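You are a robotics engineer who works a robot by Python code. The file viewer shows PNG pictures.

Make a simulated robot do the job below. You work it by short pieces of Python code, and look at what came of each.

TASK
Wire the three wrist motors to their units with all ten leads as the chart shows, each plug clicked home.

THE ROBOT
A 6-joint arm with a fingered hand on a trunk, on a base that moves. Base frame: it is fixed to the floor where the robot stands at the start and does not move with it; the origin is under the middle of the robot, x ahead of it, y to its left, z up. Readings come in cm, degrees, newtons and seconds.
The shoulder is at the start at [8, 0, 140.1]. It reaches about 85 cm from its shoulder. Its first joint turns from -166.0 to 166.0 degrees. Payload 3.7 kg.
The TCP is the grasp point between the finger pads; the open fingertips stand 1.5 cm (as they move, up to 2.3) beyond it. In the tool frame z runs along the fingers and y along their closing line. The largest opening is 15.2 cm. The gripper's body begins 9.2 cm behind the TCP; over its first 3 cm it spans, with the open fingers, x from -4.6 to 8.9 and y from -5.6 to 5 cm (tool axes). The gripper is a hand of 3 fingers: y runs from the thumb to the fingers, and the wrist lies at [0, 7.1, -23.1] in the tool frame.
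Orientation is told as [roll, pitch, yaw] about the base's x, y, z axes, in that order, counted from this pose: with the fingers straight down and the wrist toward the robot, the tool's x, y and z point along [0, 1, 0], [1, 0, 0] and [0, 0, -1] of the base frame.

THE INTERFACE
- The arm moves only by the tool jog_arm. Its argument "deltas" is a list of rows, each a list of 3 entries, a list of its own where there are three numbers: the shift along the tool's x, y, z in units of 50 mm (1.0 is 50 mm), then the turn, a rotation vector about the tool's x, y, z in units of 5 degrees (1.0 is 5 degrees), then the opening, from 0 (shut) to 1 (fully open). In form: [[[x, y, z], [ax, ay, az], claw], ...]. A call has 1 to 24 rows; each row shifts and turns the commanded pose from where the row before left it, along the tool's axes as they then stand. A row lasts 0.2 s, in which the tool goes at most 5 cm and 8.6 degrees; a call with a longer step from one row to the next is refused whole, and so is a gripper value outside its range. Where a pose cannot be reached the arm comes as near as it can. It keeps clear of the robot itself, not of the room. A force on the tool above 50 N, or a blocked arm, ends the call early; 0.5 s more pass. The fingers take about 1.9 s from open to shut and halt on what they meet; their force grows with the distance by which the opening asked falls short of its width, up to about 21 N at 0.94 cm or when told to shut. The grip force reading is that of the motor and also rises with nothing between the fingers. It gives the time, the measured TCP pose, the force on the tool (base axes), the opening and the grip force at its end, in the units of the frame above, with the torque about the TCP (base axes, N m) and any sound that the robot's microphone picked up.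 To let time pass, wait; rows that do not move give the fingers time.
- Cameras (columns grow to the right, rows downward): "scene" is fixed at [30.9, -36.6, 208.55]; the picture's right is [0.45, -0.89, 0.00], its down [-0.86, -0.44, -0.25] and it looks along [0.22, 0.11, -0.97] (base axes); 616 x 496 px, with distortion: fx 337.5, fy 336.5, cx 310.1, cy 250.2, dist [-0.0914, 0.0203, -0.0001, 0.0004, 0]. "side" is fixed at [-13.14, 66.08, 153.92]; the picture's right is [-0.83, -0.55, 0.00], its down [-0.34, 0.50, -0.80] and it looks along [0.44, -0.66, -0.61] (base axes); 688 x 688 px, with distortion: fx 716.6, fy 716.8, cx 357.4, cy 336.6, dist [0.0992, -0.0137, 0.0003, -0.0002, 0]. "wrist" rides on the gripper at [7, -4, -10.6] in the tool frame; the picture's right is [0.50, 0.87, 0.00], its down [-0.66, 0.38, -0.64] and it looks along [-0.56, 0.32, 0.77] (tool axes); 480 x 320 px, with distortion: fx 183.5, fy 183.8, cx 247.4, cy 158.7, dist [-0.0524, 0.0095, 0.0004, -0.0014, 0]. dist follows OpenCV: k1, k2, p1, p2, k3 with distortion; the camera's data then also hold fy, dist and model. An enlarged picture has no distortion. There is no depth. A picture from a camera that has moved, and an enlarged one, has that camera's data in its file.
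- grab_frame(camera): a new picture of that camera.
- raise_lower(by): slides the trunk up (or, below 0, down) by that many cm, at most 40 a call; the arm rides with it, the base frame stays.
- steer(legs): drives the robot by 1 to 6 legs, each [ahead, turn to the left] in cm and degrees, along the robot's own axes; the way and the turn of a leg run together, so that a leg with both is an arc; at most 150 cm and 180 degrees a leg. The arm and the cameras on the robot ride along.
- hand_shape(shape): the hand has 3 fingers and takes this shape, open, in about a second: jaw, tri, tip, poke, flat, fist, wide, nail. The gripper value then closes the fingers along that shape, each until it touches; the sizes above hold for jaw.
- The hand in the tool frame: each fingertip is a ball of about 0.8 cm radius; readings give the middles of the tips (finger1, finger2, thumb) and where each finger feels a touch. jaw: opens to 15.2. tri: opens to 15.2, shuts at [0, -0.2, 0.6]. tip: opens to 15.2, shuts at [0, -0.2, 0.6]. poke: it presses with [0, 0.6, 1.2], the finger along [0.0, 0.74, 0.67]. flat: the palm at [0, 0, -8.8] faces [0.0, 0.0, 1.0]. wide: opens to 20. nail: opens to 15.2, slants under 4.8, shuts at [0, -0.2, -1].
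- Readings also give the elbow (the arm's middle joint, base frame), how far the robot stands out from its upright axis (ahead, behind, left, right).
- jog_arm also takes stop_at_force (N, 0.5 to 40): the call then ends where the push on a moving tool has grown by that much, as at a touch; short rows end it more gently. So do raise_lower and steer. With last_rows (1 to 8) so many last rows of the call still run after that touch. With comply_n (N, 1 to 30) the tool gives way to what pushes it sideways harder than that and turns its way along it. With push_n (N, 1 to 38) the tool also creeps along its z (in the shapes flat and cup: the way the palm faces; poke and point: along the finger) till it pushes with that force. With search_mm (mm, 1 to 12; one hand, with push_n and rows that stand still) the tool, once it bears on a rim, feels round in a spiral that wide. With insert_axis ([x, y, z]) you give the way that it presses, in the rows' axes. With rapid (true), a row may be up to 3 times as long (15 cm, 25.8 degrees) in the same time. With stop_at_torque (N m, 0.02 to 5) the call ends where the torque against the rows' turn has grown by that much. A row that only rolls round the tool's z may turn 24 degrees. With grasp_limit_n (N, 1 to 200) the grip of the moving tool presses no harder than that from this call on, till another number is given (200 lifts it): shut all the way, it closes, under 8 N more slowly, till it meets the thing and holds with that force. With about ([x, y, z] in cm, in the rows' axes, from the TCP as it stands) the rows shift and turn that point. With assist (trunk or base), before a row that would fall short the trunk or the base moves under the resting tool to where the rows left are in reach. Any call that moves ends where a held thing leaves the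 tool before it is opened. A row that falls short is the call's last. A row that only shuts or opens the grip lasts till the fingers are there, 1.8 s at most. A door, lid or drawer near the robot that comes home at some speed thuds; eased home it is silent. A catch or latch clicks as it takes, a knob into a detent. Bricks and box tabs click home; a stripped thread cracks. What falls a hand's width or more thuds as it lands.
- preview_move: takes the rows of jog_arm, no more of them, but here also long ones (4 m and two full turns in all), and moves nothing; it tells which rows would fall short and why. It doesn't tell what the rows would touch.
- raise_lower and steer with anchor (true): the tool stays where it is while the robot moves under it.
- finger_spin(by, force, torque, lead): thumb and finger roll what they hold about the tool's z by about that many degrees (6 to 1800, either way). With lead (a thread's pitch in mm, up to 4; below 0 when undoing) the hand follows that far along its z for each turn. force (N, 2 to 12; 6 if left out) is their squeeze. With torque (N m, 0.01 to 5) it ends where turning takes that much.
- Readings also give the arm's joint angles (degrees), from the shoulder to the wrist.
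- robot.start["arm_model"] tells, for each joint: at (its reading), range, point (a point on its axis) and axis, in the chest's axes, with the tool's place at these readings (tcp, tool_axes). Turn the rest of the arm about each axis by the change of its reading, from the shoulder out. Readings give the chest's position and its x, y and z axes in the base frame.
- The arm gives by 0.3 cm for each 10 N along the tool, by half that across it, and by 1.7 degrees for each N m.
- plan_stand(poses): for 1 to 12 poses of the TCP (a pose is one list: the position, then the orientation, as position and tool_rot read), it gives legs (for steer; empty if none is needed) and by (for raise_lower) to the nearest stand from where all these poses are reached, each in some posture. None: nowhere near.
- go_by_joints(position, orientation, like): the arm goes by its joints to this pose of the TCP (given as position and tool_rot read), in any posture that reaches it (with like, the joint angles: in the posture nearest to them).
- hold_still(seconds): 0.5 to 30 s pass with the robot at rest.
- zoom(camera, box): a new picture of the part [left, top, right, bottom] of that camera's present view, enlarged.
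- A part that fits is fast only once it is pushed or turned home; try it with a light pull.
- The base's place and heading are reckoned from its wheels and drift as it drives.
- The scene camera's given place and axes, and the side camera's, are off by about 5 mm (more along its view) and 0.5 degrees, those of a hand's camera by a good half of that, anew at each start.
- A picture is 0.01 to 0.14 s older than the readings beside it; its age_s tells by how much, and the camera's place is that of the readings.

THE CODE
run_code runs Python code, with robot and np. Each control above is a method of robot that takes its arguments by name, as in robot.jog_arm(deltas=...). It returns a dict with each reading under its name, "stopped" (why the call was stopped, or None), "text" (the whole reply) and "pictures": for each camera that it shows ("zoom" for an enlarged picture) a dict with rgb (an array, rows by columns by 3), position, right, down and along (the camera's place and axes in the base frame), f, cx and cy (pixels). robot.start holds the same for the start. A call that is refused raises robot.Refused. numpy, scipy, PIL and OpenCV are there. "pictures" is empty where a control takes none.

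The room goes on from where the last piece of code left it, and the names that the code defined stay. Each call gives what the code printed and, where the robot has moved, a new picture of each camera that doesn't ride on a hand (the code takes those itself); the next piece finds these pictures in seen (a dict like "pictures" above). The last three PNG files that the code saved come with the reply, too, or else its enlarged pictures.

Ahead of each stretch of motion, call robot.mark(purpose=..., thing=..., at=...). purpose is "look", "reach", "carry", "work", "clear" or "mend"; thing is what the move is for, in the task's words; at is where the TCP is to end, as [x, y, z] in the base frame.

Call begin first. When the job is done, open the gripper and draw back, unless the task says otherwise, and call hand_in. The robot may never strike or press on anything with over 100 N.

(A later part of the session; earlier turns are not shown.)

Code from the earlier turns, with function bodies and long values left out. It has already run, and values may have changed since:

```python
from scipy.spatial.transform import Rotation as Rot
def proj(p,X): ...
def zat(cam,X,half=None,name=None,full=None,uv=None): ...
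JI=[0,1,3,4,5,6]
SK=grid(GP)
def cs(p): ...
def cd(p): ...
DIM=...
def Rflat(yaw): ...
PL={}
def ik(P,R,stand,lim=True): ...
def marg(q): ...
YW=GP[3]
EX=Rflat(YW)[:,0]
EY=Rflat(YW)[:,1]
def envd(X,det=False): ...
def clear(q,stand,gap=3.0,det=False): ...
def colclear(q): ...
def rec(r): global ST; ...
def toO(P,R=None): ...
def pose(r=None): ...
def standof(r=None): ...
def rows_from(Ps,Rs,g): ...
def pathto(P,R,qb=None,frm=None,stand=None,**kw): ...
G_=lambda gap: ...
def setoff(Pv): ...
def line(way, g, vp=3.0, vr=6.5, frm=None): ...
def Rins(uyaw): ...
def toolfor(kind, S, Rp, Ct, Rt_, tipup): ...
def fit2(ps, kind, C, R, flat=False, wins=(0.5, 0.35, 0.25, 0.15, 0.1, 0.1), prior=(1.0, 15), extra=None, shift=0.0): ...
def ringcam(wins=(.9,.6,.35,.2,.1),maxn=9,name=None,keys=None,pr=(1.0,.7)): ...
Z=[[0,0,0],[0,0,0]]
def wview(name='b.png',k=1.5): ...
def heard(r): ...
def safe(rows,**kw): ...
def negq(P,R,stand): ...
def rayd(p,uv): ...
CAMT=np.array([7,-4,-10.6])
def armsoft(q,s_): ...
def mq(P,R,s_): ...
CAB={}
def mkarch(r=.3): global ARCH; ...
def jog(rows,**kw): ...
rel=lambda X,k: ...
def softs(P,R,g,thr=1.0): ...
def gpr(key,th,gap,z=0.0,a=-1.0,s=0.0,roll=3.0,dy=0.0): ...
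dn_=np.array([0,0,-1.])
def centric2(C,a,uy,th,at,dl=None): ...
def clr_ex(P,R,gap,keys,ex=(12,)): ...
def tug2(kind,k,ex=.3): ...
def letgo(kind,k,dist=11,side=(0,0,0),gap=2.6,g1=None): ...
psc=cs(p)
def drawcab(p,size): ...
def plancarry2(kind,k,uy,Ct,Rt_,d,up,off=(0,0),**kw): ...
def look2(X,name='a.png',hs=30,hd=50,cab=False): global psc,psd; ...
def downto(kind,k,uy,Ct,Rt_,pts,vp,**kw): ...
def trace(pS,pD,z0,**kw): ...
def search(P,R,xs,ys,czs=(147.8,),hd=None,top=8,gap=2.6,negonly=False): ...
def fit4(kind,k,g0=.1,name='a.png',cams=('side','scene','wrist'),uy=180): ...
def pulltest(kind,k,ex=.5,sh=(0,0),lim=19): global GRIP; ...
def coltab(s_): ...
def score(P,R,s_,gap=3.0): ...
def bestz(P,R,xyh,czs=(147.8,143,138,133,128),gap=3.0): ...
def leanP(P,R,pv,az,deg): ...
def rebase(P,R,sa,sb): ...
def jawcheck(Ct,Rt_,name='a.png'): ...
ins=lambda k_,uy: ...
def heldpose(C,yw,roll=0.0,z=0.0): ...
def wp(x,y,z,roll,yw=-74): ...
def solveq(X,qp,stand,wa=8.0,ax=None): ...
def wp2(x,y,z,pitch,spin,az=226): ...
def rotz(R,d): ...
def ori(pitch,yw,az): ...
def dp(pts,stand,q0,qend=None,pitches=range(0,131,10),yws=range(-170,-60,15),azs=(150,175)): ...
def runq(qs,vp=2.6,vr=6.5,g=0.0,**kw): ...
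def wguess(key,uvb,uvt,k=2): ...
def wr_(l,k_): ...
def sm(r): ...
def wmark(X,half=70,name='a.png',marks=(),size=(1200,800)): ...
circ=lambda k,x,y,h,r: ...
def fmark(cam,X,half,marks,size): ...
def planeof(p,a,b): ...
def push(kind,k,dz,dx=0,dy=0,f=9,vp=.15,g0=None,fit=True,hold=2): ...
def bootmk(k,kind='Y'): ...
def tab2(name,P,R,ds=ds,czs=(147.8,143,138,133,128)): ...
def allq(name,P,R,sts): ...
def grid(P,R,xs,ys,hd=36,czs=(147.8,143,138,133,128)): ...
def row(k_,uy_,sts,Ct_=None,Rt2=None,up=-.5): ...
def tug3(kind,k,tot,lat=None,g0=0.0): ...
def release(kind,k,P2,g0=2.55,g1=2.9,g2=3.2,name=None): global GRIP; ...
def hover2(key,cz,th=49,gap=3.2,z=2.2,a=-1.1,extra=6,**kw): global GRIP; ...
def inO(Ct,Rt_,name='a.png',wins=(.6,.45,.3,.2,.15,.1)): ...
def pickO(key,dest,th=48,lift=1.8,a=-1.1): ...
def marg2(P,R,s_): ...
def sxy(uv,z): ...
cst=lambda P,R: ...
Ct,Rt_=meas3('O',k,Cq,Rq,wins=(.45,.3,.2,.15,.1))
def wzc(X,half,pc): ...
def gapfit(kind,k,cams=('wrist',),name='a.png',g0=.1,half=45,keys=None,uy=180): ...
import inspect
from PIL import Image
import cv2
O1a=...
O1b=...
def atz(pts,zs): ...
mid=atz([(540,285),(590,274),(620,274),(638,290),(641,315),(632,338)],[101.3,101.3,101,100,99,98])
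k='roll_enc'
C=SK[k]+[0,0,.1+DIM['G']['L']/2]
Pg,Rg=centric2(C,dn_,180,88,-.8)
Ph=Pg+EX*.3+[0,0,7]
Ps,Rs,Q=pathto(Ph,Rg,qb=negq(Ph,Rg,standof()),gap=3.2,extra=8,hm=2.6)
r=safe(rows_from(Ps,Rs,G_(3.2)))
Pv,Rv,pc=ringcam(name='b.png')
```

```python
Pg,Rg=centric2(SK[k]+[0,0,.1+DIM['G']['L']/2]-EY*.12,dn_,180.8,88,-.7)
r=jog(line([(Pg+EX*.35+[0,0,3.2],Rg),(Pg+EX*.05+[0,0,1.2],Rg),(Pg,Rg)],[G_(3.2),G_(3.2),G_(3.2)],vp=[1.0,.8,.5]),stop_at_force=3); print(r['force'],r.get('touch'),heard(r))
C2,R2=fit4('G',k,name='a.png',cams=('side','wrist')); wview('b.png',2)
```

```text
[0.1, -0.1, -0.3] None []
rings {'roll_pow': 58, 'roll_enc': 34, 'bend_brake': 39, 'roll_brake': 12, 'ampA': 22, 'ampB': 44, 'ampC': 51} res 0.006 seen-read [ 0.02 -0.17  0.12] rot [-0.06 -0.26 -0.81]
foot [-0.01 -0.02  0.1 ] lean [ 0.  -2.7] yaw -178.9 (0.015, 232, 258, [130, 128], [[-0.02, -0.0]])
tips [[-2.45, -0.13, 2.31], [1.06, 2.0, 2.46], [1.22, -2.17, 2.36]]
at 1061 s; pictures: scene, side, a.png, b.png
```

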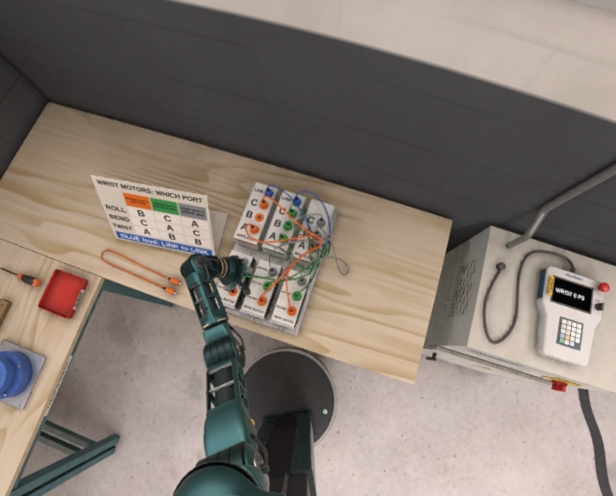

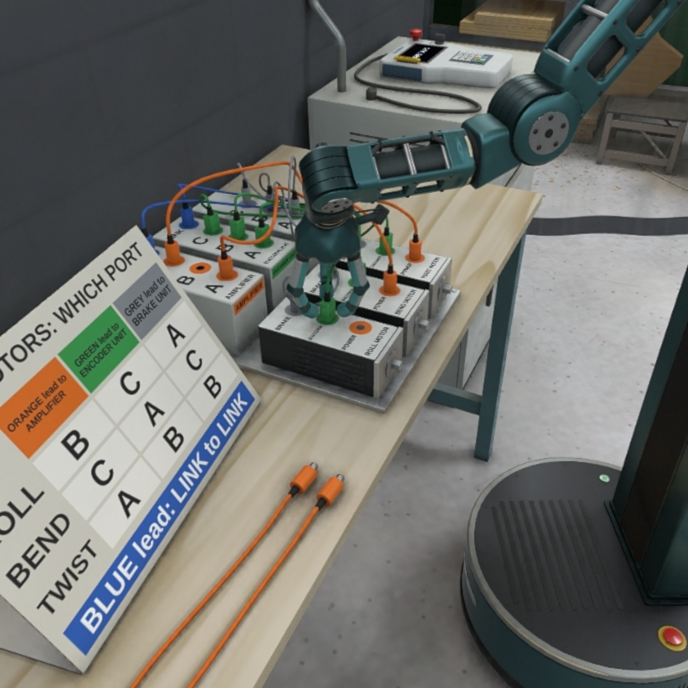

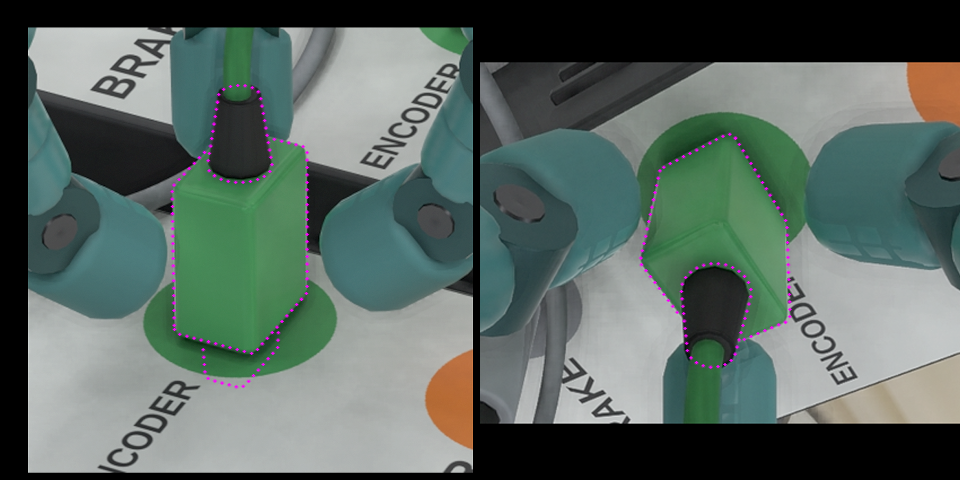

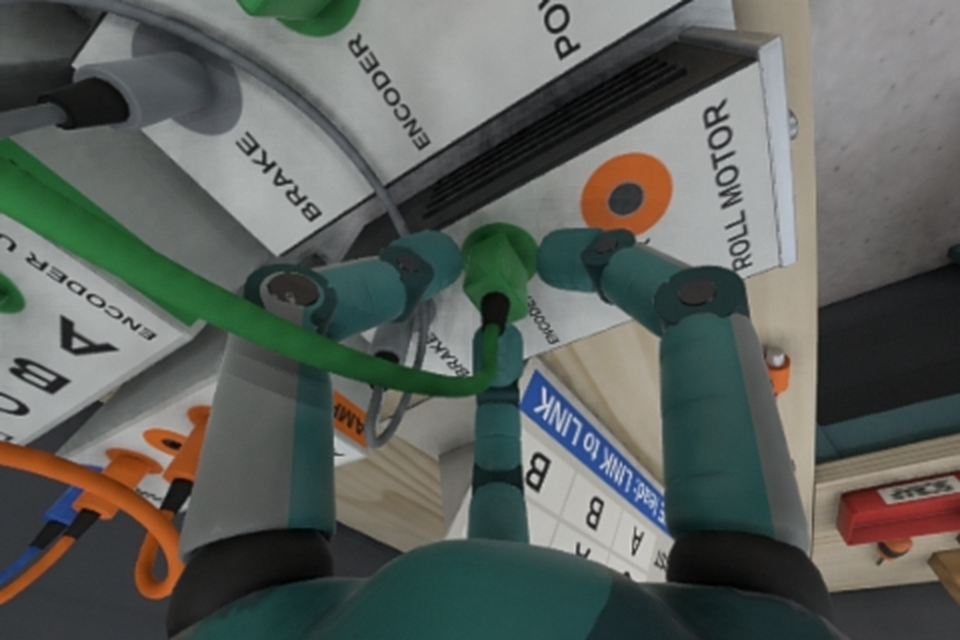

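```python
C2,R2=pulltest('G',k,ex=.28,sh=(0.0,0.0),lim=16)
```

```text
grip (array([-0.7,  0. ,  0. ]), array([ 2.,  3., -1.])) 16.0 3.42 [[0.63, 0.26, 0.57], [-1.36, 0.47, 0.49], [-0.17, -1.45, 0.48]] []
pull (array([-1.5,  0. , -5.1]), array([ 2., -2., -2.])) 16.3 []
rings {'roll_pow': 72, 'roll_enc': 26, 'bend_brake': 41, 'roll_brake': 10, 'ampA': 25, 'ampB': 40, 'ampC': 51, 'ampL': 8} res 0.006 seen-read [ 0.    0.1  -0.03] rot [-0.23 -0.24 -0.87]
foot [ 0.02 -0.01  0.14] lean [ 1.6 -2.4] yaw -179.1 (0.019, 151, 188, [94, 1, 93], [[0.0, 0.0], [-0.02, -0.01]])
tips [[-1.21, -0.09, 2.43], [0.93, 1.6, 2.61], [0.89, -1.82, 2.55]]
at 1064 s; pictures: scene, side, a.png
```

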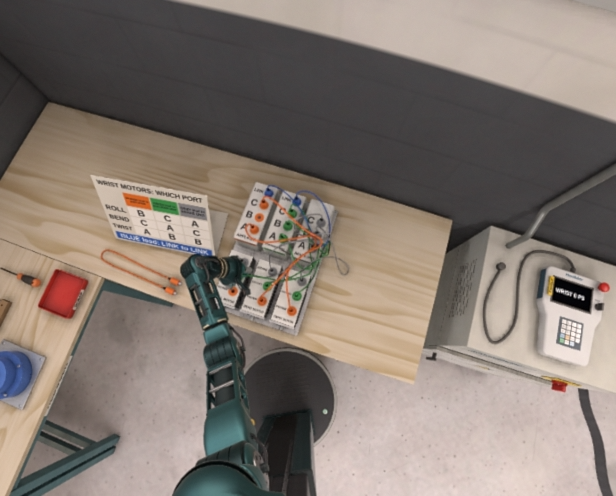

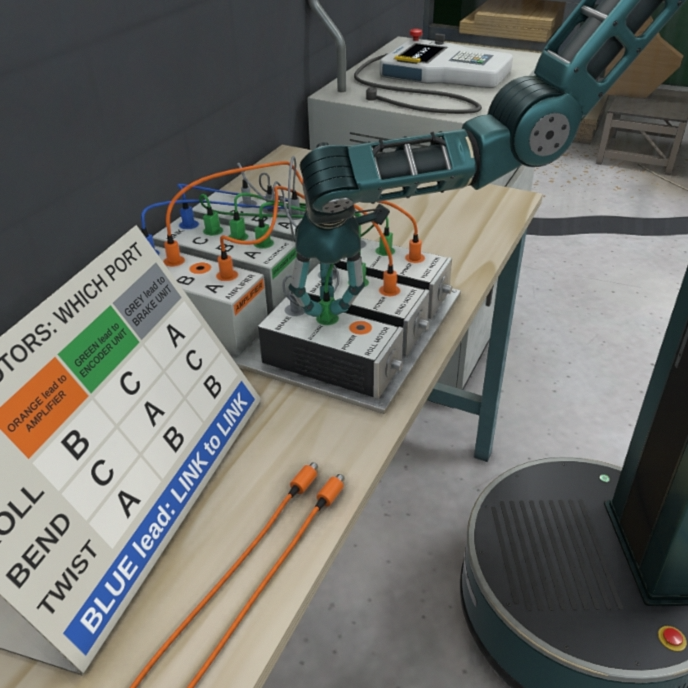

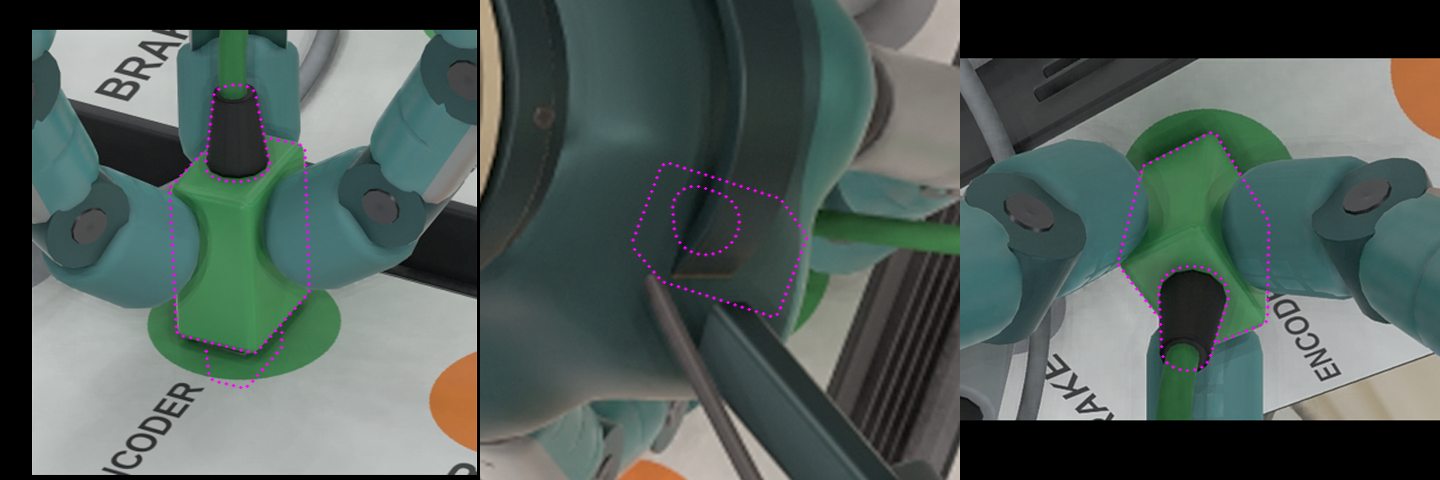

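```python
print(PL['O3a'],PL['O3b'])
Cs,Rs_=Ct.copy(),Rt_.copy()   # typical upright orange grip (theta 57.7)
g=2.0
for k_ in ('roll_pow','ampB'):
    for uy in range(75,331,15):
        P,R=toolfor('O',SK[k_],Rins(YW+uy),Cs,Rs_,-1.15); sf,hd=softs(P,R,g,.8)
        wr=P+R@[0,7.1,-23.1]
        print(k_,uy,'soft',sf,'hard',{a:b for a,b in hd.items() if a not in('motors','units')},'cam',(P+R@CAMT).round(),'wrist',wr.round(),'chart %.1f'%envd(wr[None],True)['chart'][0])
```

```text
('O', array([22.96, 17.89, 83.4 ]), -85.75962216888189) ('O', array([26.94, 18.15, 83.4 ]), -86.05020027025695)
roll_pow 75 soft {'G2': (0.3, 8)} hard {'roll_enc': (0.4, 7)} cam [ 29.   6. 101.] wrist [ 44.  10. 110.] chart 11.5
roll_pow 90 soft {'G2': (0.8, 7)} hard {'roll_enc': (0.2, 7)} cam [ 26.   4. 101.] wrist [ 40.  12. 110.] chart 14.6
roll_pow 105 soft {} hard {'roll_enc': (0.6, 7)} cam [ 24.   2. 101.] wrist [ 35.  13. 110.] chart 18.3
roll_pow 120 soft {} hard {'roll_enc': (1.2, 7)} cam [ 22.  -1. 101.] wrist [ 30.  13. 110.] chart 22.3
roll_pow 135 soft {} hard {} cam [ 21.  -4. 101.] wrist [ 26.  11. 110.] chart 26.5
roll_pow 150 soft {} hard {} cam [ 21.  -7. 101.] wrist [ 22.   8. 110.] chart 30.4
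roll_pow 165 soft {} hard {} cam [ 22. -10. 101.] wrist [ 19.   5. 110.] chart 33.9
roll_pow 180 soft {} hard {} cam [ 24. -13. 101.] wrist [ 16.   1. 110.] chart 36.7
roll_pow 195 soft {} hard {} cam [ 26. -15. 101.] wrist [ 15.  -4. 110.] chart 39.0
roll_pow 210 soft {} hard {} cam [ 29. -17. 101.] wrist [ 16.  -9. 110.] chart 40.8
roll_pow 225 soft {} hard {} cam [ 32. -18. 101.] wrist [ 17. -13. 110.] chart 42.0
roll_pow 240 soft {} hard {'roll_enc': (1.8, 13)} cam [ 35. -18. 101.] wrist [ 20. -17. 110.] chart 42.7
roll_pow 255 soft {'O2': (-0.6, 20)} hard {'roll_enc': (1.1, 13), 'bend_pow': (1.9, 3)} cam [ 38. -17. 101.] wrist [ 23. -20. 110.] chart 42.8
roll_pow 270 soft {'G2': (-1.6, 20)} hard {'roll_enc': (0.6, 13), 'bend_pow': (0.7, 3)} cam [ 41. -15. 101.] wrist [ 28. -23. 110.] chart 42.2
roll_pow 285 soft {'G2': (0.4, 21)} hard {'roll_enc': (0.6, 13), 'bend_pow': (1.3, 3)} cam [ 43. -13. 101.] wrist [ 32. -24. 110.] chart 41.0
roll_pow 300 soft {'G2': (-0.2, 18)} hard {'roll_enc': (1.0, 13), 'bend_enc': (2.0, 3)} cam [ 45. -10. 101.] wrist [ 37. -23. 110.] chart 39.0
roll_pow 315 soft {'G2': (-1.1, 5)} hard {'roll_enc': (1.6, 13)} cam [ 46.  -7. 101.] wrist [ 42. -22. 110.] chart 36.3
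roll_pow 330 soft {'G2': (-0.6, 18)} hard {'roll_enc': (0.7, 1)} cam [ 46.  -4. 101.] wrist [ 46. -19. 110.] chart 32.9
ampB 75 soft {'O2': (-0.6, 9)} hard {'chart': (1.2, 20), 'ampA': (0.7, 13), 'ampC': (-0.0, 7)} cam [ 57.  10. 104.] wrist [ 72.  14. 113.] chart 16.0
ampB 90 soft {'O1': (0.3, 13), 'O2': (0.1, 8)} hard {'chart': (1.6, 20), 'ampA': (0.3, 13), 'ampC': (-0.2, 7)} cam [ 54.   8. 104.] wrist [ 67.  16. 113.] chart 12.3
ampB 105 soft {'O1': (0.0, 14)} hard {'chart': (1.1, 22), 'ampA': (0.2, 13), 'ampC': (0.2, 7)} cam [ 52.   6. 104.] wrist [ 63.  17. 113.] chart 8.6
ampB 120 soft {'O1': (0.2, 14)} hard {'chart': (-1.3, 22), 'ampA': (0.6, 13), 'ampC': (0.9, 7)} cam [ 50.   3. 104.] wrist [ 58.  17. 113.] chart 5.4
ampB 135 soft {} hard {'chart': (-0.6, 22), 'ampA': (1.3, 13), 'ampC': (1.7, 7)} cam [ 49.   0. 104.] wrist [ 53.  15. 113.] chart 4.8
ampB 150 soft {} hard {'ampA': (0.6, 1)} cam [ 49.  -3. 104.] wrist [ 49.  13. 113.] chart 7.8
ampB 165 soft {'O1': (0.4, 3)} hard {'ampA': (-0.7, 1)} cam [ 50.  -6. 104.] wrist [ 46.   9. 113.] chart 11.3
ampB 180 soft {'O1': (-0.8, 4)} hard {'ampA': (-1.8, 1)} cam [ 52.  -9. 104.] wrist [ 44.   5. 113.] chart 14.9
ampB 195 soft {'O1': (-0.3, 4)} hard {'ampA': (-0.8, 1)} cam [ 54. -11. 104.] wrist [ 43.   0. 113.] chart 18.4
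ampB 210 soft {'O1': (0.8, 4)} hard {'ampA': (0.5, 1)} cam [ 57. -13. 104.] wrist [ 43.  -5. 113.] chart 21.7
ampB 225 soft {'O1': (0.7, 9)} hard {'ampA': (1.4, 7), 'ampC': (2.0, 12)} cam [ 60. -13. 104.] wrist [ 45.  -9. 113.] chart 24.9
ampB 240 soft {'Yp': (0.1, 20), 'O1': (-0.3, 9), 'O2': (-1.5, 20)} hard {'ampA': (0.6, 7), 'ampC': (1.5, 13)} cam [ 63. -13. 104.] wrist [ 48. -13. 113.] chart 27.7
ampB 255 soft {'O1': (-0.3, 9), 'O2': (-0.3, 21)} hard {'encB': (1.9, 3), 'encA': (1.9, 3), 'ampA': (-0.0, 7), 'ampC': (0.7, 13)} cam [ 66. -13. 104.] wrist [ 51. -16. 113.] chart 30.1
ampB 270 soft {'O1': (-0.3, 8), 'O2': (-1.5, 18)} hard {'encB': (0.7, 3), 'ampA': (-0.2, 7), 'ampC': (0.3, 13)} cam [ 69. -11. 104.] wrist [ 55. -19. 113.] chart 31.9
ampB 285 soft {'O1': (0.4, 7), 'O2': (-3.1, 18)} hard {'encB': (1.3, 3), 'ampA': (0.2, 7), 'ampC': (0.2, 13)} cam [ 71.  -9. 104.] wrist [ 60. -19. 113.] chart 33.1
ampB 300 soft {'O2': (-3.5, 18)} hard {'encC': (1.8, 3), 'ampA': (0.9, 7), 'ampC': (0.6, 13)} cam [ 73.  -6. 104.] wrist [ 65. -19. 113.] chart 33.8
ampB 315 soft {'O2': (-2.8, 18)} hard {'ampA': (1.7, 7), 'ampC': (1.3, 13)} cam [ 73.  -3. 104.] wrist [ 69. -18. 113.] chart 33.9
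ampB 330 soft {'O2': (-2.0, 18)} hard {'ampC': (0.6, 1)} cam [ 73.   0. 104.] wrist [ 73. -15. 113.] chart 33.3
at 1064 s; pictures: none, as the robot has not moved
```

```python
def prow(key,sts,th=48):
    P,R=gpr(key,th,2.9,0,-1.1); o=[]
    for s_ in sts:
        q=negq(P,R,s_); o.append('%3.0f %-26s'%(score(P,R,s_),'%d %d %d | %d %d %d'%tuple(q[JI].round())) if q is not None else ' '*30)
    print('%-13s'%key,'|'.join(o))
for sts in ([(12,-18,75,147.5),(12,-18,75,140),(5,-25,60,147.5),(0,-10,60,147.5),(-5,0,45,147.5),(-10,-10,45,147.5)],[(-5,10,20,147.5),(-10,10,0,147.5),(-15,0,20,147.5),(-5,-15,50,147.5),(-12,-20,40,147.5),(-2,-41,36,147.5)]):
    print(' '*13,'|'.join('%-30s'%str(s) for s in sts))
    prow('O3a',sts); prow('O3b',sts)
    for uy in (120,150,180,210,240): row('roll_pow',uy,sts,Cs,Rs_)
    for uy in (145,222): row('ampB',uy,sts,Cs,Rs_)
P,R=gpr('O3a',48,2.9,0,-1.1); print(P,R,P+R@[0,7.1,-23.1],P+R@CAMT)
for s_ in [(12,-18,75,147.5),(0,-10,60,147.5),(-10,10,0,147.5),(-15,0,20,147.5)]: print(s_,[q[JI].round().tolist() for q in ik(P,R,s_)])
```

```text
(12, -18, 75, 147.5)          |(12, -18, 75, 140)            |(5, -25, 60, 147.5)           |(0, -10, 60, 147.5)           |(-5, 0, 45, 147.5)            |(-10, -10, 45, 147.5)         
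O3a                                         | 16 -14 26 53 | -39 -99 -139  |                              | 28 -13 21 44 | -44 -78 -140  | 19 -18 6 66 | -45 -77 -153   |                              
O3b                                         | 20 -9 27 51 | -41 -95 -142   |                              | 19 -8 26 35 | -46 -72 -141   | 16 -12 10 60 | -47 -72 -156  |                              
roll_pow  120                               |                              |                              |                              |  7 32 1 92 | -64 -108 -57    |                              
roll_pow  150                               |                              |                              | 11 27 -15 107 | -65 -99 -61  | 15 38 -14 106 | -63 -76 -72  | 22 19 -1 94 | -65 -93 -64    
roll_pow  180 -49 -3 -31 117 | -61 -109 -48 |                              |  2 -8 -16 108 | -65 -104 -58 |-17 44 -28 115 | -61 -55 -78  | 13 63 -22 112 | -34 -31 -115 | 14 32 -14 106 | -57 -55 -85  
roll_pow  210 -35 35 -46 121 | -69 -44 -67  |-29 35 -50 138 | -58 -50 -83  |-47 6 -31 117 | -63 -61 -72   |  8 86 -28 115 | 39 -30 164   | 24 89 -15 107 | 51 -46 148   |  5 58 -15 107 | 13 -28 -167  
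roll_pow  240   7 125 -35 118 | 66 -73 118  |  7 125 -36 135 | 62 -80 133  |-11 56 -32 117 | 41 -28 161   | 29 102 -14 106 | 62 -69 130  | 36 95 0 92 | 63 -77 127      | 33 73 -4 97 | 58 -58 139     
ampB      145   8 42 25 64 | -64 -102 -56   |  6 42 25 81 | -68 -109 -71   |                              |  8 41 41 34 | -65 -84 -49    |  2 36 49 18 | -70 -72 -45    |                              
ampB      222  15 71 1 98 | 4 -34 -157      | 17 71 3 112 | 3 -50 -155     | 37 45 12 84 | -16 -32 -135   |                              | 17 63 31 54 | 46 -30 155     |  7 50 39 37 | 39 -16 165     
              (-5, 10, 20, 147.5)           |(-10, 10, 0, 147.5)           |(-15, 0, 20, 147.5)           |(-5, -15, 50, 147.5)          |(-12, -20, 40, 147.5)         |(-2, -41, 36, 147.5)          
O3a            15 -39 -7 80 | -46 -75 -157  | 12 -54 1 72 | -46 -71 -160   | 19 -34 21 44 | -49 -66 -153  |                              |                              |                              
O3b            11 -32 -2 76 | -46 -70 -161  | 10 -48 7 65 | -47 -67 -162   | 10 -29 31 26 | -53 -57 -148  |                              |                              |                              
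roll_pow  120  19 21 -4 96 | -65 -96 -63    | 15 -4 4 88 | -65 -100 -60    |  8 5 16 71 | -63 -107 -51    |                              |                              |                              
roll_pow  150   6 33 -17 108 | -59 -58 -82  | 24 4 -10 103 | -61 -66 -78   | 36 9 0 93 | -64 -79 -71      | 11 11 -4 97 | -65 -104 -59   | 11 0 11 79 | -64 -104 -55    |                              
roll_pow  180   8 61 -19 110 | 11 -27 -164  |  9 27 -15 107 | -17 -28 -134 | 27 25 -10 102 | -45 -41 -101 | -3 20 -18 109 | -62 -69 -74  | 41 5 -5 97 | -63 -74 -74     | 10 -36 16 72 | -63 -105 -52  
roll_pow  210  34 78 -7 100 | 58 -58 138    | 25 47 -7 99 | 52 -48 147     |  3 46 -6 99 | 34 -34 169     | -2 50 -24 113 | -13 -25 -138 | 18 24 -12 105 | -36 -35 -112 | 39 -32 0 93 | -63 -76 -72    
roll_pow  240  30 80 9 82 | 65 -85 120      | 38 51 9 81 | 64 -77 124      | 40 56 7 84 | 61 -64 132      | 31 73 -14 106 | 56 -53 141   | 14 45 -7 99 | 44 -40 158     | 28 -15 -9 102 | -42 -38 -106 
ampB      145   8 19 36 44 | -67 -69 -61    |                              |                              |                              |                              |                              
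ampB      222  30 47 33 50 | 56 -36 142     | 12 22 44 28 | 69 -27 128     |                              |  6 49 27 61 | 12 -23 -166    |                              | 23 1 39 39 | -61 -30 -82     
[22.84 18.68 84.73] [[ 0.51 -0.86  0.09]
 [-0.54 -0.4  -0.74]
 [ 0.67  0.33 -0.67]] [ 14.68  32.91 102.47] [28.87 24.3  95.19]
(12, -18, 75, 147.5) []
(0, -10, 60, 147.5) [[-13.0, 21.0, 44.0, -44.0, -78.0, -140.0]]
(-10, 10, 0, 147.5) [[-54.0, 1.0, 72.0, -46.0, -71.0, -160.0], [126.0, -63.0, 72.0, 72.0, -46.0, -63.0], [126.0, -63.0, 72.0, -108.0, 46.0, 117.0]]
(-15, 0, 20, 147.5) [[-34.0, 21.0, 44.0, -49.0, -66.0, -153.0], [146.0, -59.0, 44.0, 96.0, -43.0, -96.0], [146.0, -59.0, 44.0, -84.0, 43.0, 84.0]]
at 1064 s; pictures: none, as the robot has not moved
```

```python
import time
def sneg(P,R,s_):
    q=negq(P,R,s_)
    if q is None or q[6]>0: return -99
    return min(marg(q),6*colclear(q),4*clear(q,s_,3.0)[0],4*armsoft(q,s_)+8,abs(q[5])-5)
pa=gpr('O3a',48,2.9,0,-1.1); pb=gpr('O3b',48,2.9,0,-1.1)
rp={uy:toolfor('O',SK['roll_pow'],Rins(YW+uy),Cs,Rs_,0) for uy in (135,150,165,180)}; ab={uy:toolfor('O',SK['ampB'],Rins(YW+uy),Cs,Rs_,0) for uy in (147,218)}
t0=time.time(); hd=62
for cz in (147.5,141):
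    print('cz',cz); ys=(-26,-22,-18,-14,-10,-6,-2); print('     '+''.join('%22d'%y for y in ys))
    for x in (14,10,6,2,-2,-6):
        o=[]
        for y in ys:
            s_=(x,y,hd,cz)
            if coltab(s_)<3: o.append('%22s'%'xx'); continue
            f=lambda v:'%3.0f'%v if v>-50 else '  -'
            b=max((sneg(*p,s_),u) for u,p in rp.items())
            o.append('%22s'%(f(sneg(*pa,s_))+f(sneg(*pb,s_))+' '+f(b[0])+'/%d'%b[1]+f(sneg(*ab[147],s_))+f(sneg(*ab[218],s_))))
        print('%4d '%x+''.join(o))
print(time.time()-t0)
```

```text
cz 147.5
                        -26                   -22                   -18                   -14                   -10                    -6                    -2
  14     -  -   -/180  5 36    -  -   -/180  7 33    -  -   -/180  9 30   12 10   -/180 11 15   22 26   -/180 11  1   18 23   -/180 11  -   16 21  17/165 11  -
  10     -  -   -/180 11 34    -  - -21/180 11 32    -  - -43/180 11 28   13  7 -41/165 11 15   25 30   -/165 11  3   23 27  21/180 11  -   21 26   8/165 11  -
   6     -  -   5/180  - 31    -  - -17/180 11 30    -  - -10/165 11 27   10  - -29/165 11 15   30 29 -16/150 11  3   27 29   6/180 11  -   26 26  14/180 11  -
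   2     -  -  14/180  - 28    -  -   7/165  - 27    -  -   4/165 11 26    -  -   6/150 11 15   31 23   3/150 11  4   28 25   8/135 11  -   25 21  21/180 11  -
  -2     -  -  24/180  - 23    -  -  14/165  - 22    -  -  20/165  - 22    -  -  11/150  - 14   25 13  18/150  -  3   25 23  16/150 11  -   21 18  26/180 11  -
  -6     -  -  30/180  - 16    -  -  28/180  - 16    -  -  25/165  - 16    -  -  27/165  - 13   15  -  22/150  -  -   22 23  30/150  -  -   17 16  31/150  -  -
cz 141
                        -26                   -22                   -18                   -14                   -10                    -6                    -2
  14     -  -   -/180  - 25    -  -   -/180  1 28   17 20   -/180  4 27   11 15   -/180  7 16    8 12   -/180 11  6    6 10 -25/180 11  -    4  9  10/165 11  -
  10     -  -   -/180  4 27    -  -   -/180  5 29   20 24   -/180  8 25   15 19   -/180 11 16   12 16   -/165 11  7   10 15  10/180 11  -   10 15  11/165 11  -
   6     -  -   3/180  9 29    -  - -16/180 10 32   23 23 -39/180 11 25   19 23 -30/165 11 16   16 21 -16/150 11  8   15 17   8/180 11  0   15 15  12/180 11  -
   2     -  -  11/180  - 33    -  -   2/165 11 32   25 15   5/165 11 24   23 22   0/150 11 16   20 17   4/150 11  8   17 13   2/135 11  1   15 10  15/180 11  -
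  -2     -  -  18/180  - 36    -  -  12/180  - 32   18  -  14/165 11 24   21 20   9/165 11 16   17 14  13/150 11  8   13 10  18/150 11  0   10  6  18/180 11  -
  -6     -  -  24/180  - 30    -  -  30/180  - 31    -  -  19/165  - 24   19 20  26/165  - 16   14 13  22/165  -  7   10  7  23/150 11  -    6  3  30/150 11  -
3.0852274894714355
at 1064 s; pictures: none, as the robot has not moved
```

```python
f=lambda v:'%3.0f'%v if v>-50 else '  -'
rp={uy:toolfor('O',SK['roll_pow'],Rins(YW+uy),Cs,Rs_,0) for uy in (150,160,170,180,195)}; ab={uy:toolfor('O',SK['ampB'],Rins(YW+uy),Cs,Rs_,0) for uy in (147,215,222,228)}
for sh_ in ((0.8,-7.9),(-1,-8),(-1,-10),(-2.5,-8.5)):
  for hd in (75,88):
    for cz in (143,140):
        s_=(sh_[0]-8*np.cos(np.radians(hd)),sh_[1]-8*np.sin(np.radians(hd)),hd,cz)
        print(np.round(s_,1),'coltab %.0f'%coltab(s_),'pick',f(sneg(*pa,s_)),f(sneg(*pb,s_)),'roll',[f(sneg(*p,s_)) for p in rp.values()],'amp',[f(sneg(*p,s_)) for p in ab.values()])
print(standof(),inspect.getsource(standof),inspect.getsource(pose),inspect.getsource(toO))
```

```text
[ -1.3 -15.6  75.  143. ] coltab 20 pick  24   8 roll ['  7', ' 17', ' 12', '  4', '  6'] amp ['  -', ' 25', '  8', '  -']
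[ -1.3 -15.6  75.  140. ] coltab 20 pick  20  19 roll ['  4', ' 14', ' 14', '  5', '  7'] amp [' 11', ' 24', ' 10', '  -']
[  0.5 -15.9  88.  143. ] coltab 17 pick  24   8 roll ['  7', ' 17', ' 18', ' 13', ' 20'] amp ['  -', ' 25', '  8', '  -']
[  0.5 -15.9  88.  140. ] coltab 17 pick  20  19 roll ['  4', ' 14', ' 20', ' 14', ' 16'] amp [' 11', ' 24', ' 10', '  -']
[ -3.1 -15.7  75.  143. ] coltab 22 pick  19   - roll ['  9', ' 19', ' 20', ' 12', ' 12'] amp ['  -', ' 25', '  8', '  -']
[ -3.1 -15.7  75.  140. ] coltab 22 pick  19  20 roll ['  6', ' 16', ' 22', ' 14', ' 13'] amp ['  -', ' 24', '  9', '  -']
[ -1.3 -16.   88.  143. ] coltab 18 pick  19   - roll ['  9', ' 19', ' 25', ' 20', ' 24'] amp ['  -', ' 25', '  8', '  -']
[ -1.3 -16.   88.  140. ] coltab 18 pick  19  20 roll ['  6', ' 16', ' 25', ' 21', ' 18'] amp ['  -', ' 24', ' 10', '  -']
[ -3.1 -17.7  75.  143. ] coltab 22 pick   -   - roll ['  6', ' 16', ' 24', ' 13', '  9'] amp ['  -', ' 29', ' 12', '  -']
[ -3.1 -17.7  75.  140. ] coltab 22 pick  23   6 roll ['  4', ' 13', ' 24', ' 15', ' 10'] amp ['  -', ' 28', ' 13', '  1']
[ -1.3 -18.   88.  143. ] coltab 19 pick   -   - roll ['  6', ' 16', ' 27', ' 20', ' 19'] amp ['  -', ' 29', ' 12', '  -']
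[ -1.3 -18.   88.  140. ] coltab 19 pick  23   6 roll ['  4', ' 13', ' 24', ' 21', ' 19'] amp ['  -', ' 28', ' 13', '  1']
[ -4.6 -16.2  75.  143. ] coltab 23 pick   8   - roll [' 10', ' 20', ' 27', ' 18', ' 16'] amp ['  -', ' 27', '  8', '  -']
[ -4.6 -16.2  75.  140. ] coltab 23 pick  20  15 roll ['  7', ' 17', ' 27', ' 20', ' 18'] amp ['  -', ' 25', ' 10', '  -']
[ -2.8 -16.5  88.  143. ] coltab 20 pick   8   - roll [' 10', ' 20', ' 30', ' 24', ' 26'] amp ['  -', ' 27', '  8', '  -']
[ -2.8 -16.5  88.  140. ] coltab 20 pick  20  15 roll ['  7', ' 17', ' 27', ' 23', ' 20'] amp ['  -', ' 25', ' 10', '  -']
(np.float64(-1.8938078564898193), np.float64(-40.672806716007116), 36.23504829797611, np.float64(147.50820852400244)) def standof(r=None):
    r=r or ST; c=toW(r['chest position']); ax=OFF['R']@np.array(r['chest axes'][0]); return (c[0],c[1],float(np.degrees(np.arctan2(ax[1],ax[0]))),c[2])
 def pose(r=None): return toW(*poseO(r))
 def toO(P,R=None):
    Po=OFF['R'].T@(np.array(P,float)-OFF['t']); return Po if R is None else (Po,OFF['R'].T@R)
at 1064 s; pictures: none, as the robot has not moved
```

```python
s0=standof(); legs=[[0,44.5],[25,7.5]]
def along(s0,legs,n=4):
    x,y,h,cz=s0; o=[(x,y,h,cz)]
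    for L,T in legs:
        for i in range(n):
            hm=h+T/n/2; x+=L/n*np.cos(np.radians(hm)); y+=L/n*np.sin(np.radians(hm)); h+=T/n; o.append((x,y,h,cz))
    return o
ss=along(s0,legs); print(np.round(ss[-1],1))
for Pv_,uy,th in (((37,-2,105),175,76),((36,0,106),170,72),((38,-3,104),180,80),((35,2,106),175,70)):
    R=centric2(C,dn_,uy,th,-.7)[1]; P=np.array(Pv_,float)
    print(Pv_,uy,th,[mq(P,R,s_) for s_ in ss[::2]],softs(P,R,3.2,3)[0]); print('   ',negq(P,R,ss[0])[JI].round(),negq(P,R,ss[-1])[JI].round())
```

```text
[  0.5 -15.8  88.2 147.5]
(37, -2, 105) 175 76 ['    --    ', '  2/ 26/21', '  6/ 28/22', '  7/ 25/21', ' 15/ 25/22'] {}
Traceback (most recent call last):
  File "code543", line 11, in <module>
    print(Pv_,uy,th,[mq(P,R,s_) for s_ in ss[::2]],softs(P,R,3.2,3)[0]); print('   ',negq(P,R,ss[0])[JI].round(),negq(P,R,ss[-1])[JI].round())
                                                                                     ~~~~~~~~~~~~~~~^^^^
TypeError: 'NoneType' object is not subscriptable
at 1064 s; pictures: none, as the robot has not moved
```

```python
for Pv_ in ((39,-4,102),(38,-2,103),(39,0,104),(40,2,104)):
  for uy,th in ((180,80),(195,75),(190,65),(205,65),(180,60)):
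    R=centric2(C,dn_,uy,th,-.7)[1]; P=np.array(Pv_,float); qs=[negq(P,R,s_) for s_ in ss]
    if any(q is None for q in qs): continue
    print(Pv_,uy,th,'min marg %.0f col %.1f'%(min(marg(q) for q in qs),min(colclear(q) for q in qs)),softs(P,R,3.2,3)[0],qs[0][JI].round(),qs[-1][JI].round())
```

```text
(39, -4, 102) 180 80 min marg 7 col 8.6 {'G2': (2.8, 12)} [ -18.   28.   80.  -48. -108.  -86.] [  72.    6.  115.  -38.  -92. -120.]
(39, -4, 102) 195 75 min marg 18 col 7.3 {} [-19.  21.  91. -48. -97. -96.] [  76.   -0.  120.  -27.  -78. -131.]
(39, -4, 102) 190 65 min marg 20 col 6.4 {'G2': (3.0, 0)} [-23.  17.  92. -56. -95. -84.] [  75.   -7.  122.  -32.  -69. -119.]
(39, -4, 102) 205 65 min marg 24 col 6.4 {'G2': (2.6, 0)} [-20.  12. 100. -49. -83. -96.] [  84.   -7.  123.  -12.  -61. -140.]
(39, -4, 102) 180 60 min marg 14 col 6.1 {'G2': (3.0, 0)} [ -26.   19.   87.  -61. -101.  -72.] [  70.   -8.  121.  -44.  -72. -102.]
(38, -2, 103) 180 80 min marg 5 col 9.1 {} [ -21.   31.   78.  -49. -110.  -85.] [  68.    6.  117.  -40.  -96. -119.]
(38, -2, 103) 195 75 min marg 16 col 7.5 {} [-22.  23.  89. -49. -99. -95.] [  72.   -0.  123.  -30.  -82. -129.]
(38, -2, 103) 190 65 min marg 17 col 6.3 {} [-25.  20.  91. -57. -98. -83.] [  70.   -7.  125.  -35.  -74. -116.]
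(38, -2, 103) 205 65 min marg 21 col 6.2 {} [-23.  14.  99. -50. -86. -95.] [  79.   -8.  126.  -17.  -64. -136.]
(38, -2, 103) 180 60 min marg 12 col 6.0 {} [ -28.   22.   85.  -62. -103.  -72.] [  64.   -8.  123.  -47.  -77. -100.]
(39, 0, 104) 180 80 min marg 6 col 10.2 {} [ -21.   35.   72.  -48. -109.  -84.] [  65.    9.  115.  -41.  -98. -118.]
(39, 0, 104) 195 75 min marg 16 col 8.4 {} [-22.  28.  84. -49. -99. -94.] [  69.    3.  121.  -32.  -85. -128.]
(39, 0, 104) 190 65 min marg 17 col 7.1 {} [-26.  24.  86. -57. -98. -83.] [  67.   -3.  124.  -37.  -77. -115.]
(39, 0, 104) 205 65 min marg 21 col 6.6 {} [-23.  18.  95. -50. -86. -95.] [  75.   -5.  126.  -20.  -68. -133.]
(39, 0, 104) 180 60 min marg 12 col 7.0 {} [ -28.   26.   80.  -62. -103.  -71.] [  61.   -4.  122.  -49.  -81. -100.]
(40, 2, 104) 180 80 min marg 8 col 11.3 {} [ -21.   40.   64.  -47. -107.  -80.] [  63.   12.  111.  -42.  -99. -116.]
(40, 2, 104) 195 75 min marg 18 col 9.3 {} [-22.  31.  77. -49. -97. -92.] [  66.    6.  118.  -33.  -86. -125.]
(40, 2, 104) 190 65 min marg 19 col 7.9 {} [-26.  28.  80. -56. -96. -81.] [  64.   -1.  121.  -39.  -79. -112.]
(40, 2, 104) 205 65 min marg 24 col 7.1 {} [-23.  22.  89. -51. -85. -94.] [  71.   -3.  123.  -23.  -69. -130.]
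(40, 2, 104) 180 60 min marg 13 col 7.9 {} [ -28.   30.   73.  -61. -102.  -68.] [ 58.  -1. 119. -50. -82. -98.]
at 1064 s; pictures: none, as the robot has not moved
```

```python
P0_,R_=pose(); F=np.array(ST.get('mean force') or ST['force']); print(F)
Pa=P0_+[F[0]/30,F[1]/30,-.42]
Pw=np.array([39,-1.5,104.]); Rw=centric2(C,dn_,195,75,-.7)[1]
Rm=R_@Rot.from_rotvec(Rot.from_matrix(R_.T@Rw).as_rotvec()*.25).as_matrix()
way=[(Pa+[0,0,1.3],R_),(Pa+EX*.35+EY*.1+[0,0,4.5],R_),(Pa+EX*.5+EY*.8+[0,0,7.8],Rm),(Pw,Rw)]
for P,R in way: print(softs(P,R,3.2,1.5),mq(P,R,standof()))
robot.mark(purpose='clear',thing='green lead',at=toO(Pw).tolist())
rows=line([(Pa,R_)],0.0,vp=.25)+[Z+[G_(3.1)]]+line(way,[G_(3.2)]*4,vp=[.7,1.3,1.8,1.8],vr=6,frm=(Pa,R_))
r=jog(rows); GRIP=G_(3.2); print(r['force'],heard(r),r.get('touch'),pose()[0]-Pw)
gapfit('G','roll_enc',cams=('side','wrist'),name='a.png'); look2(SK[k]+[0,-3,6],'c.png',hs=35,hd=70)
```

```text
[-1.5  -0.18 -5.08]
({'G2': (0.8, 15), 'Y3b': (1.0, 12)}, {'roll_enc': (0.6, 6)})  17/ 18/11
({'G2': (0.4, 12)}, {'roll_enc': (1.6, 0)})  12/ 21/14
({}, {})  10/ 24/17
({}, {})  16/ 25/19
[-0.3, 0.5, 0.0] [] None [-0.13  0.08  0.17]
rings {'roll_pow': 72, 'roll_enc': 56, 'roll_brake': 49, 'ampA': 56, 'ampB': 39, 'ampC': 56, 'ampL': 24} res 0.005 seen-read [0.08 0.03 0.05] rot [ 0.07 -0.22 -0.73]
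roll_enc foot [ 0.02 -0.02  0.19] lean [ 2.1 -1.8] (0.015, 261, 269, [136, 133], [[-0.02, -0.01]])
at 1069 s; pictures: scene, side, a.png, c.png
```

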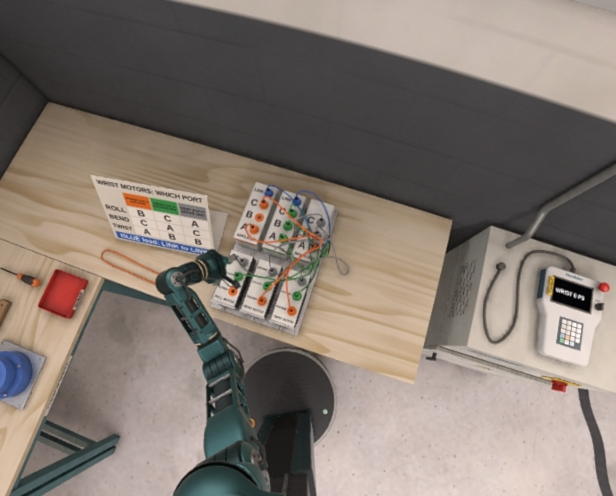

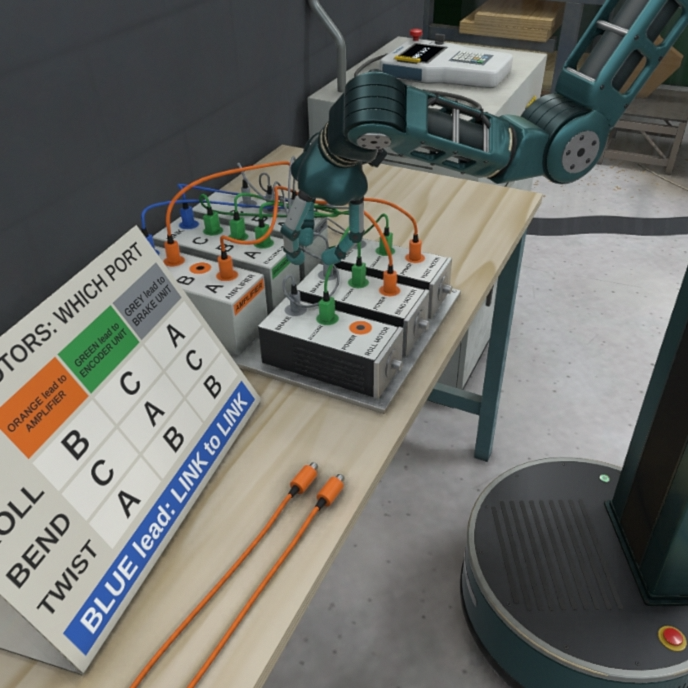

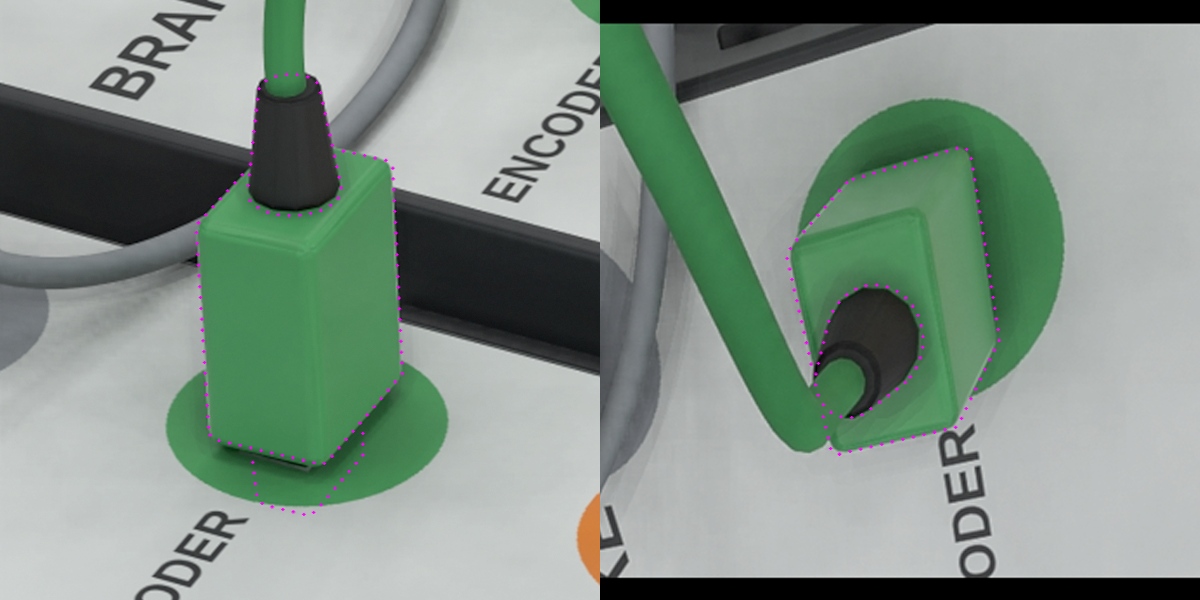

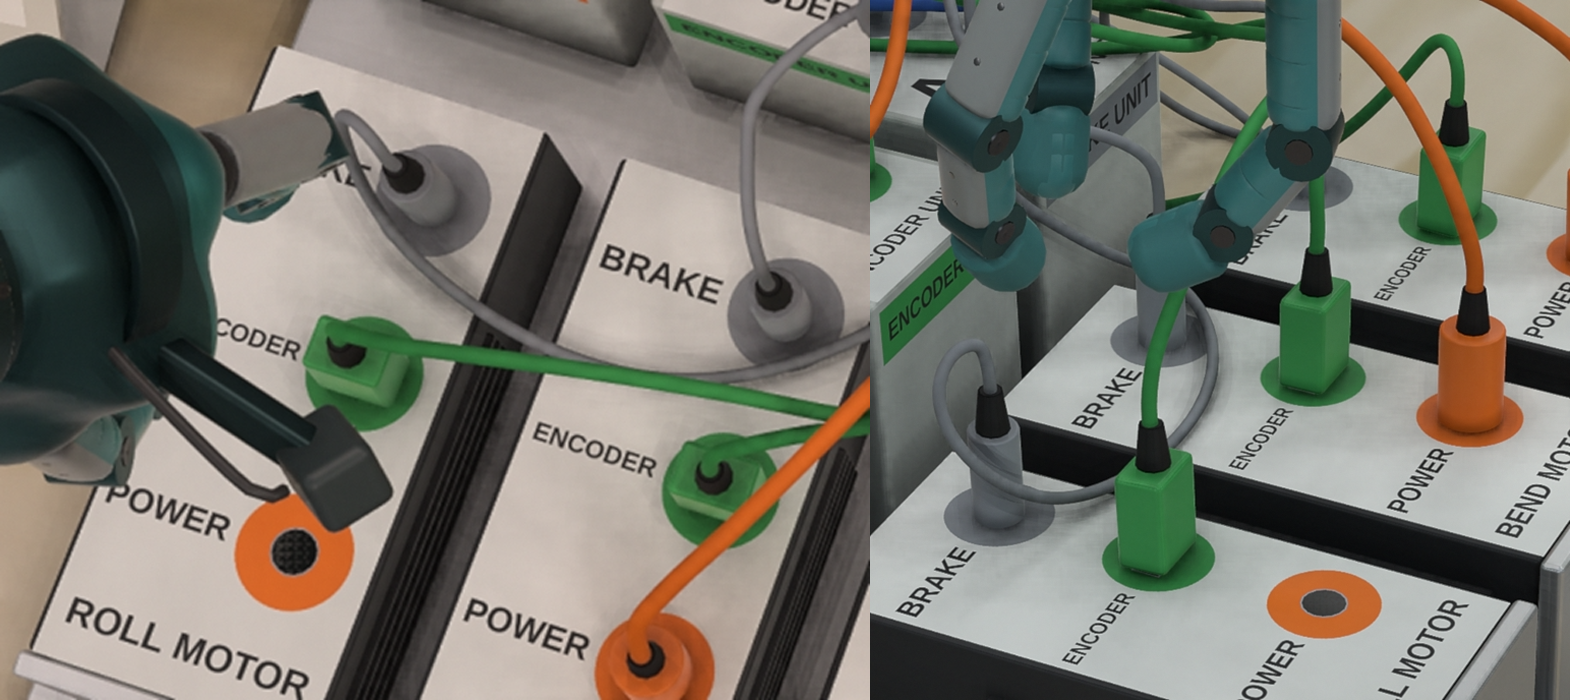

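```python
ims=[]
for k_ in ('roll_enc','bend_enc','twist_enc'):
    C_=SK[k_]+[0,0,.1+DIM['G']['L']/2]; p=cd(zat('side',C_,half=26)); p2=cs(zat('scene',C_,half=17))
    def exk(C,R,k=k_):
        X=C+R[:,0]*((C[2]-SK[k][2]+.25)/-R[2,0]); return (X-SK[k])[:2]/.03
    for ps in ([p],[p,p2]):
        C2,R2,q=fit2(ps,'G',C_,Rins(YW+180),wins=(.3,.2,.15,.1,.07),shift=.06,extra=exk)
        print(k_,len(ps),'foot',rel(C2+R2[:,0]*DIM['G']['L']/2,k_),'lean',np.degrees(-R2[:,0]@Rflat(YW))[:2].round(1),q)
    u=proj(p,SK[k_]+[0,0,1.2]); u2=proj(p,SK[k_]+[0,0,3.2]); h=int(abs(u2[1]-u[1])*1.6); im=p['rgb']
    crop=cv2.getRectSubPix(im,(2*h,2*h),(float(u[0]),float(u[1]))); ims.append(cv2.resize(crop,(520,520),interpolation=cv2.INTER_CUBIC))
Image.fromarray(np.hstack(ims)).save('a.png')
fit4('G','roll_enc',name='b.png')
```

```text
roll_enc 1 foot [ 0.02 -0.03  0.13] lean [ 3.3 -4.1] (0.011, 134, 135, [135], [])
roll_enc 2 foot [ 0.02 -0.02  0.18] lean [ 2.3 -2.2] (0.014, 224, 238, [136, 102], [[0.03, 0.01]])
bend_enc 1 foot [-0.02 -0.04  0.06] lean [ 0.8 -4.9] (0.014, 136, 137, [137], [])
bend_enc 2 foot [-0.02 -0.03  0.09] lean [ 0.4 -3.9] (0.014, 202, 219, [138, 81], [[-0.01, -0.02]])
twist_enc 1 foot [-0.02 -0.01  0.06] lean [-1.4 -1.4] (0.007, 124, 124, [124], [])
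twist_enc 2 foot [-0.03 -0.01  0.12] lean [-2.1  0.7] (0.016, 218, 224, [126, 98], [[0.02, 0.01]])
rings {'roll_pow': 72, 'roll_enc': 57, 'roll_brake': 49, 'ampA': 56, 'ampB': 39, 'ampC': 56, 'ampL': 24} res 0.006 seen-read [0.09 0.02 0.05] rot [ 0.1  -0.22 -0.73]
foot [ 0.03 -0.03  0.18] lean [ 2.  -1.9] yaw -178.9 (0.015, 311, 371, [136, 105, 130], [[0.04, 0.02], [-0.01, -0.03]])
tips [[-1.71, 2.62, 12.63], [1.09, 5.5, 13.59], [2.11, 1.45, 13.59]]
at 1069 s; pictures: a.png, b.png
```

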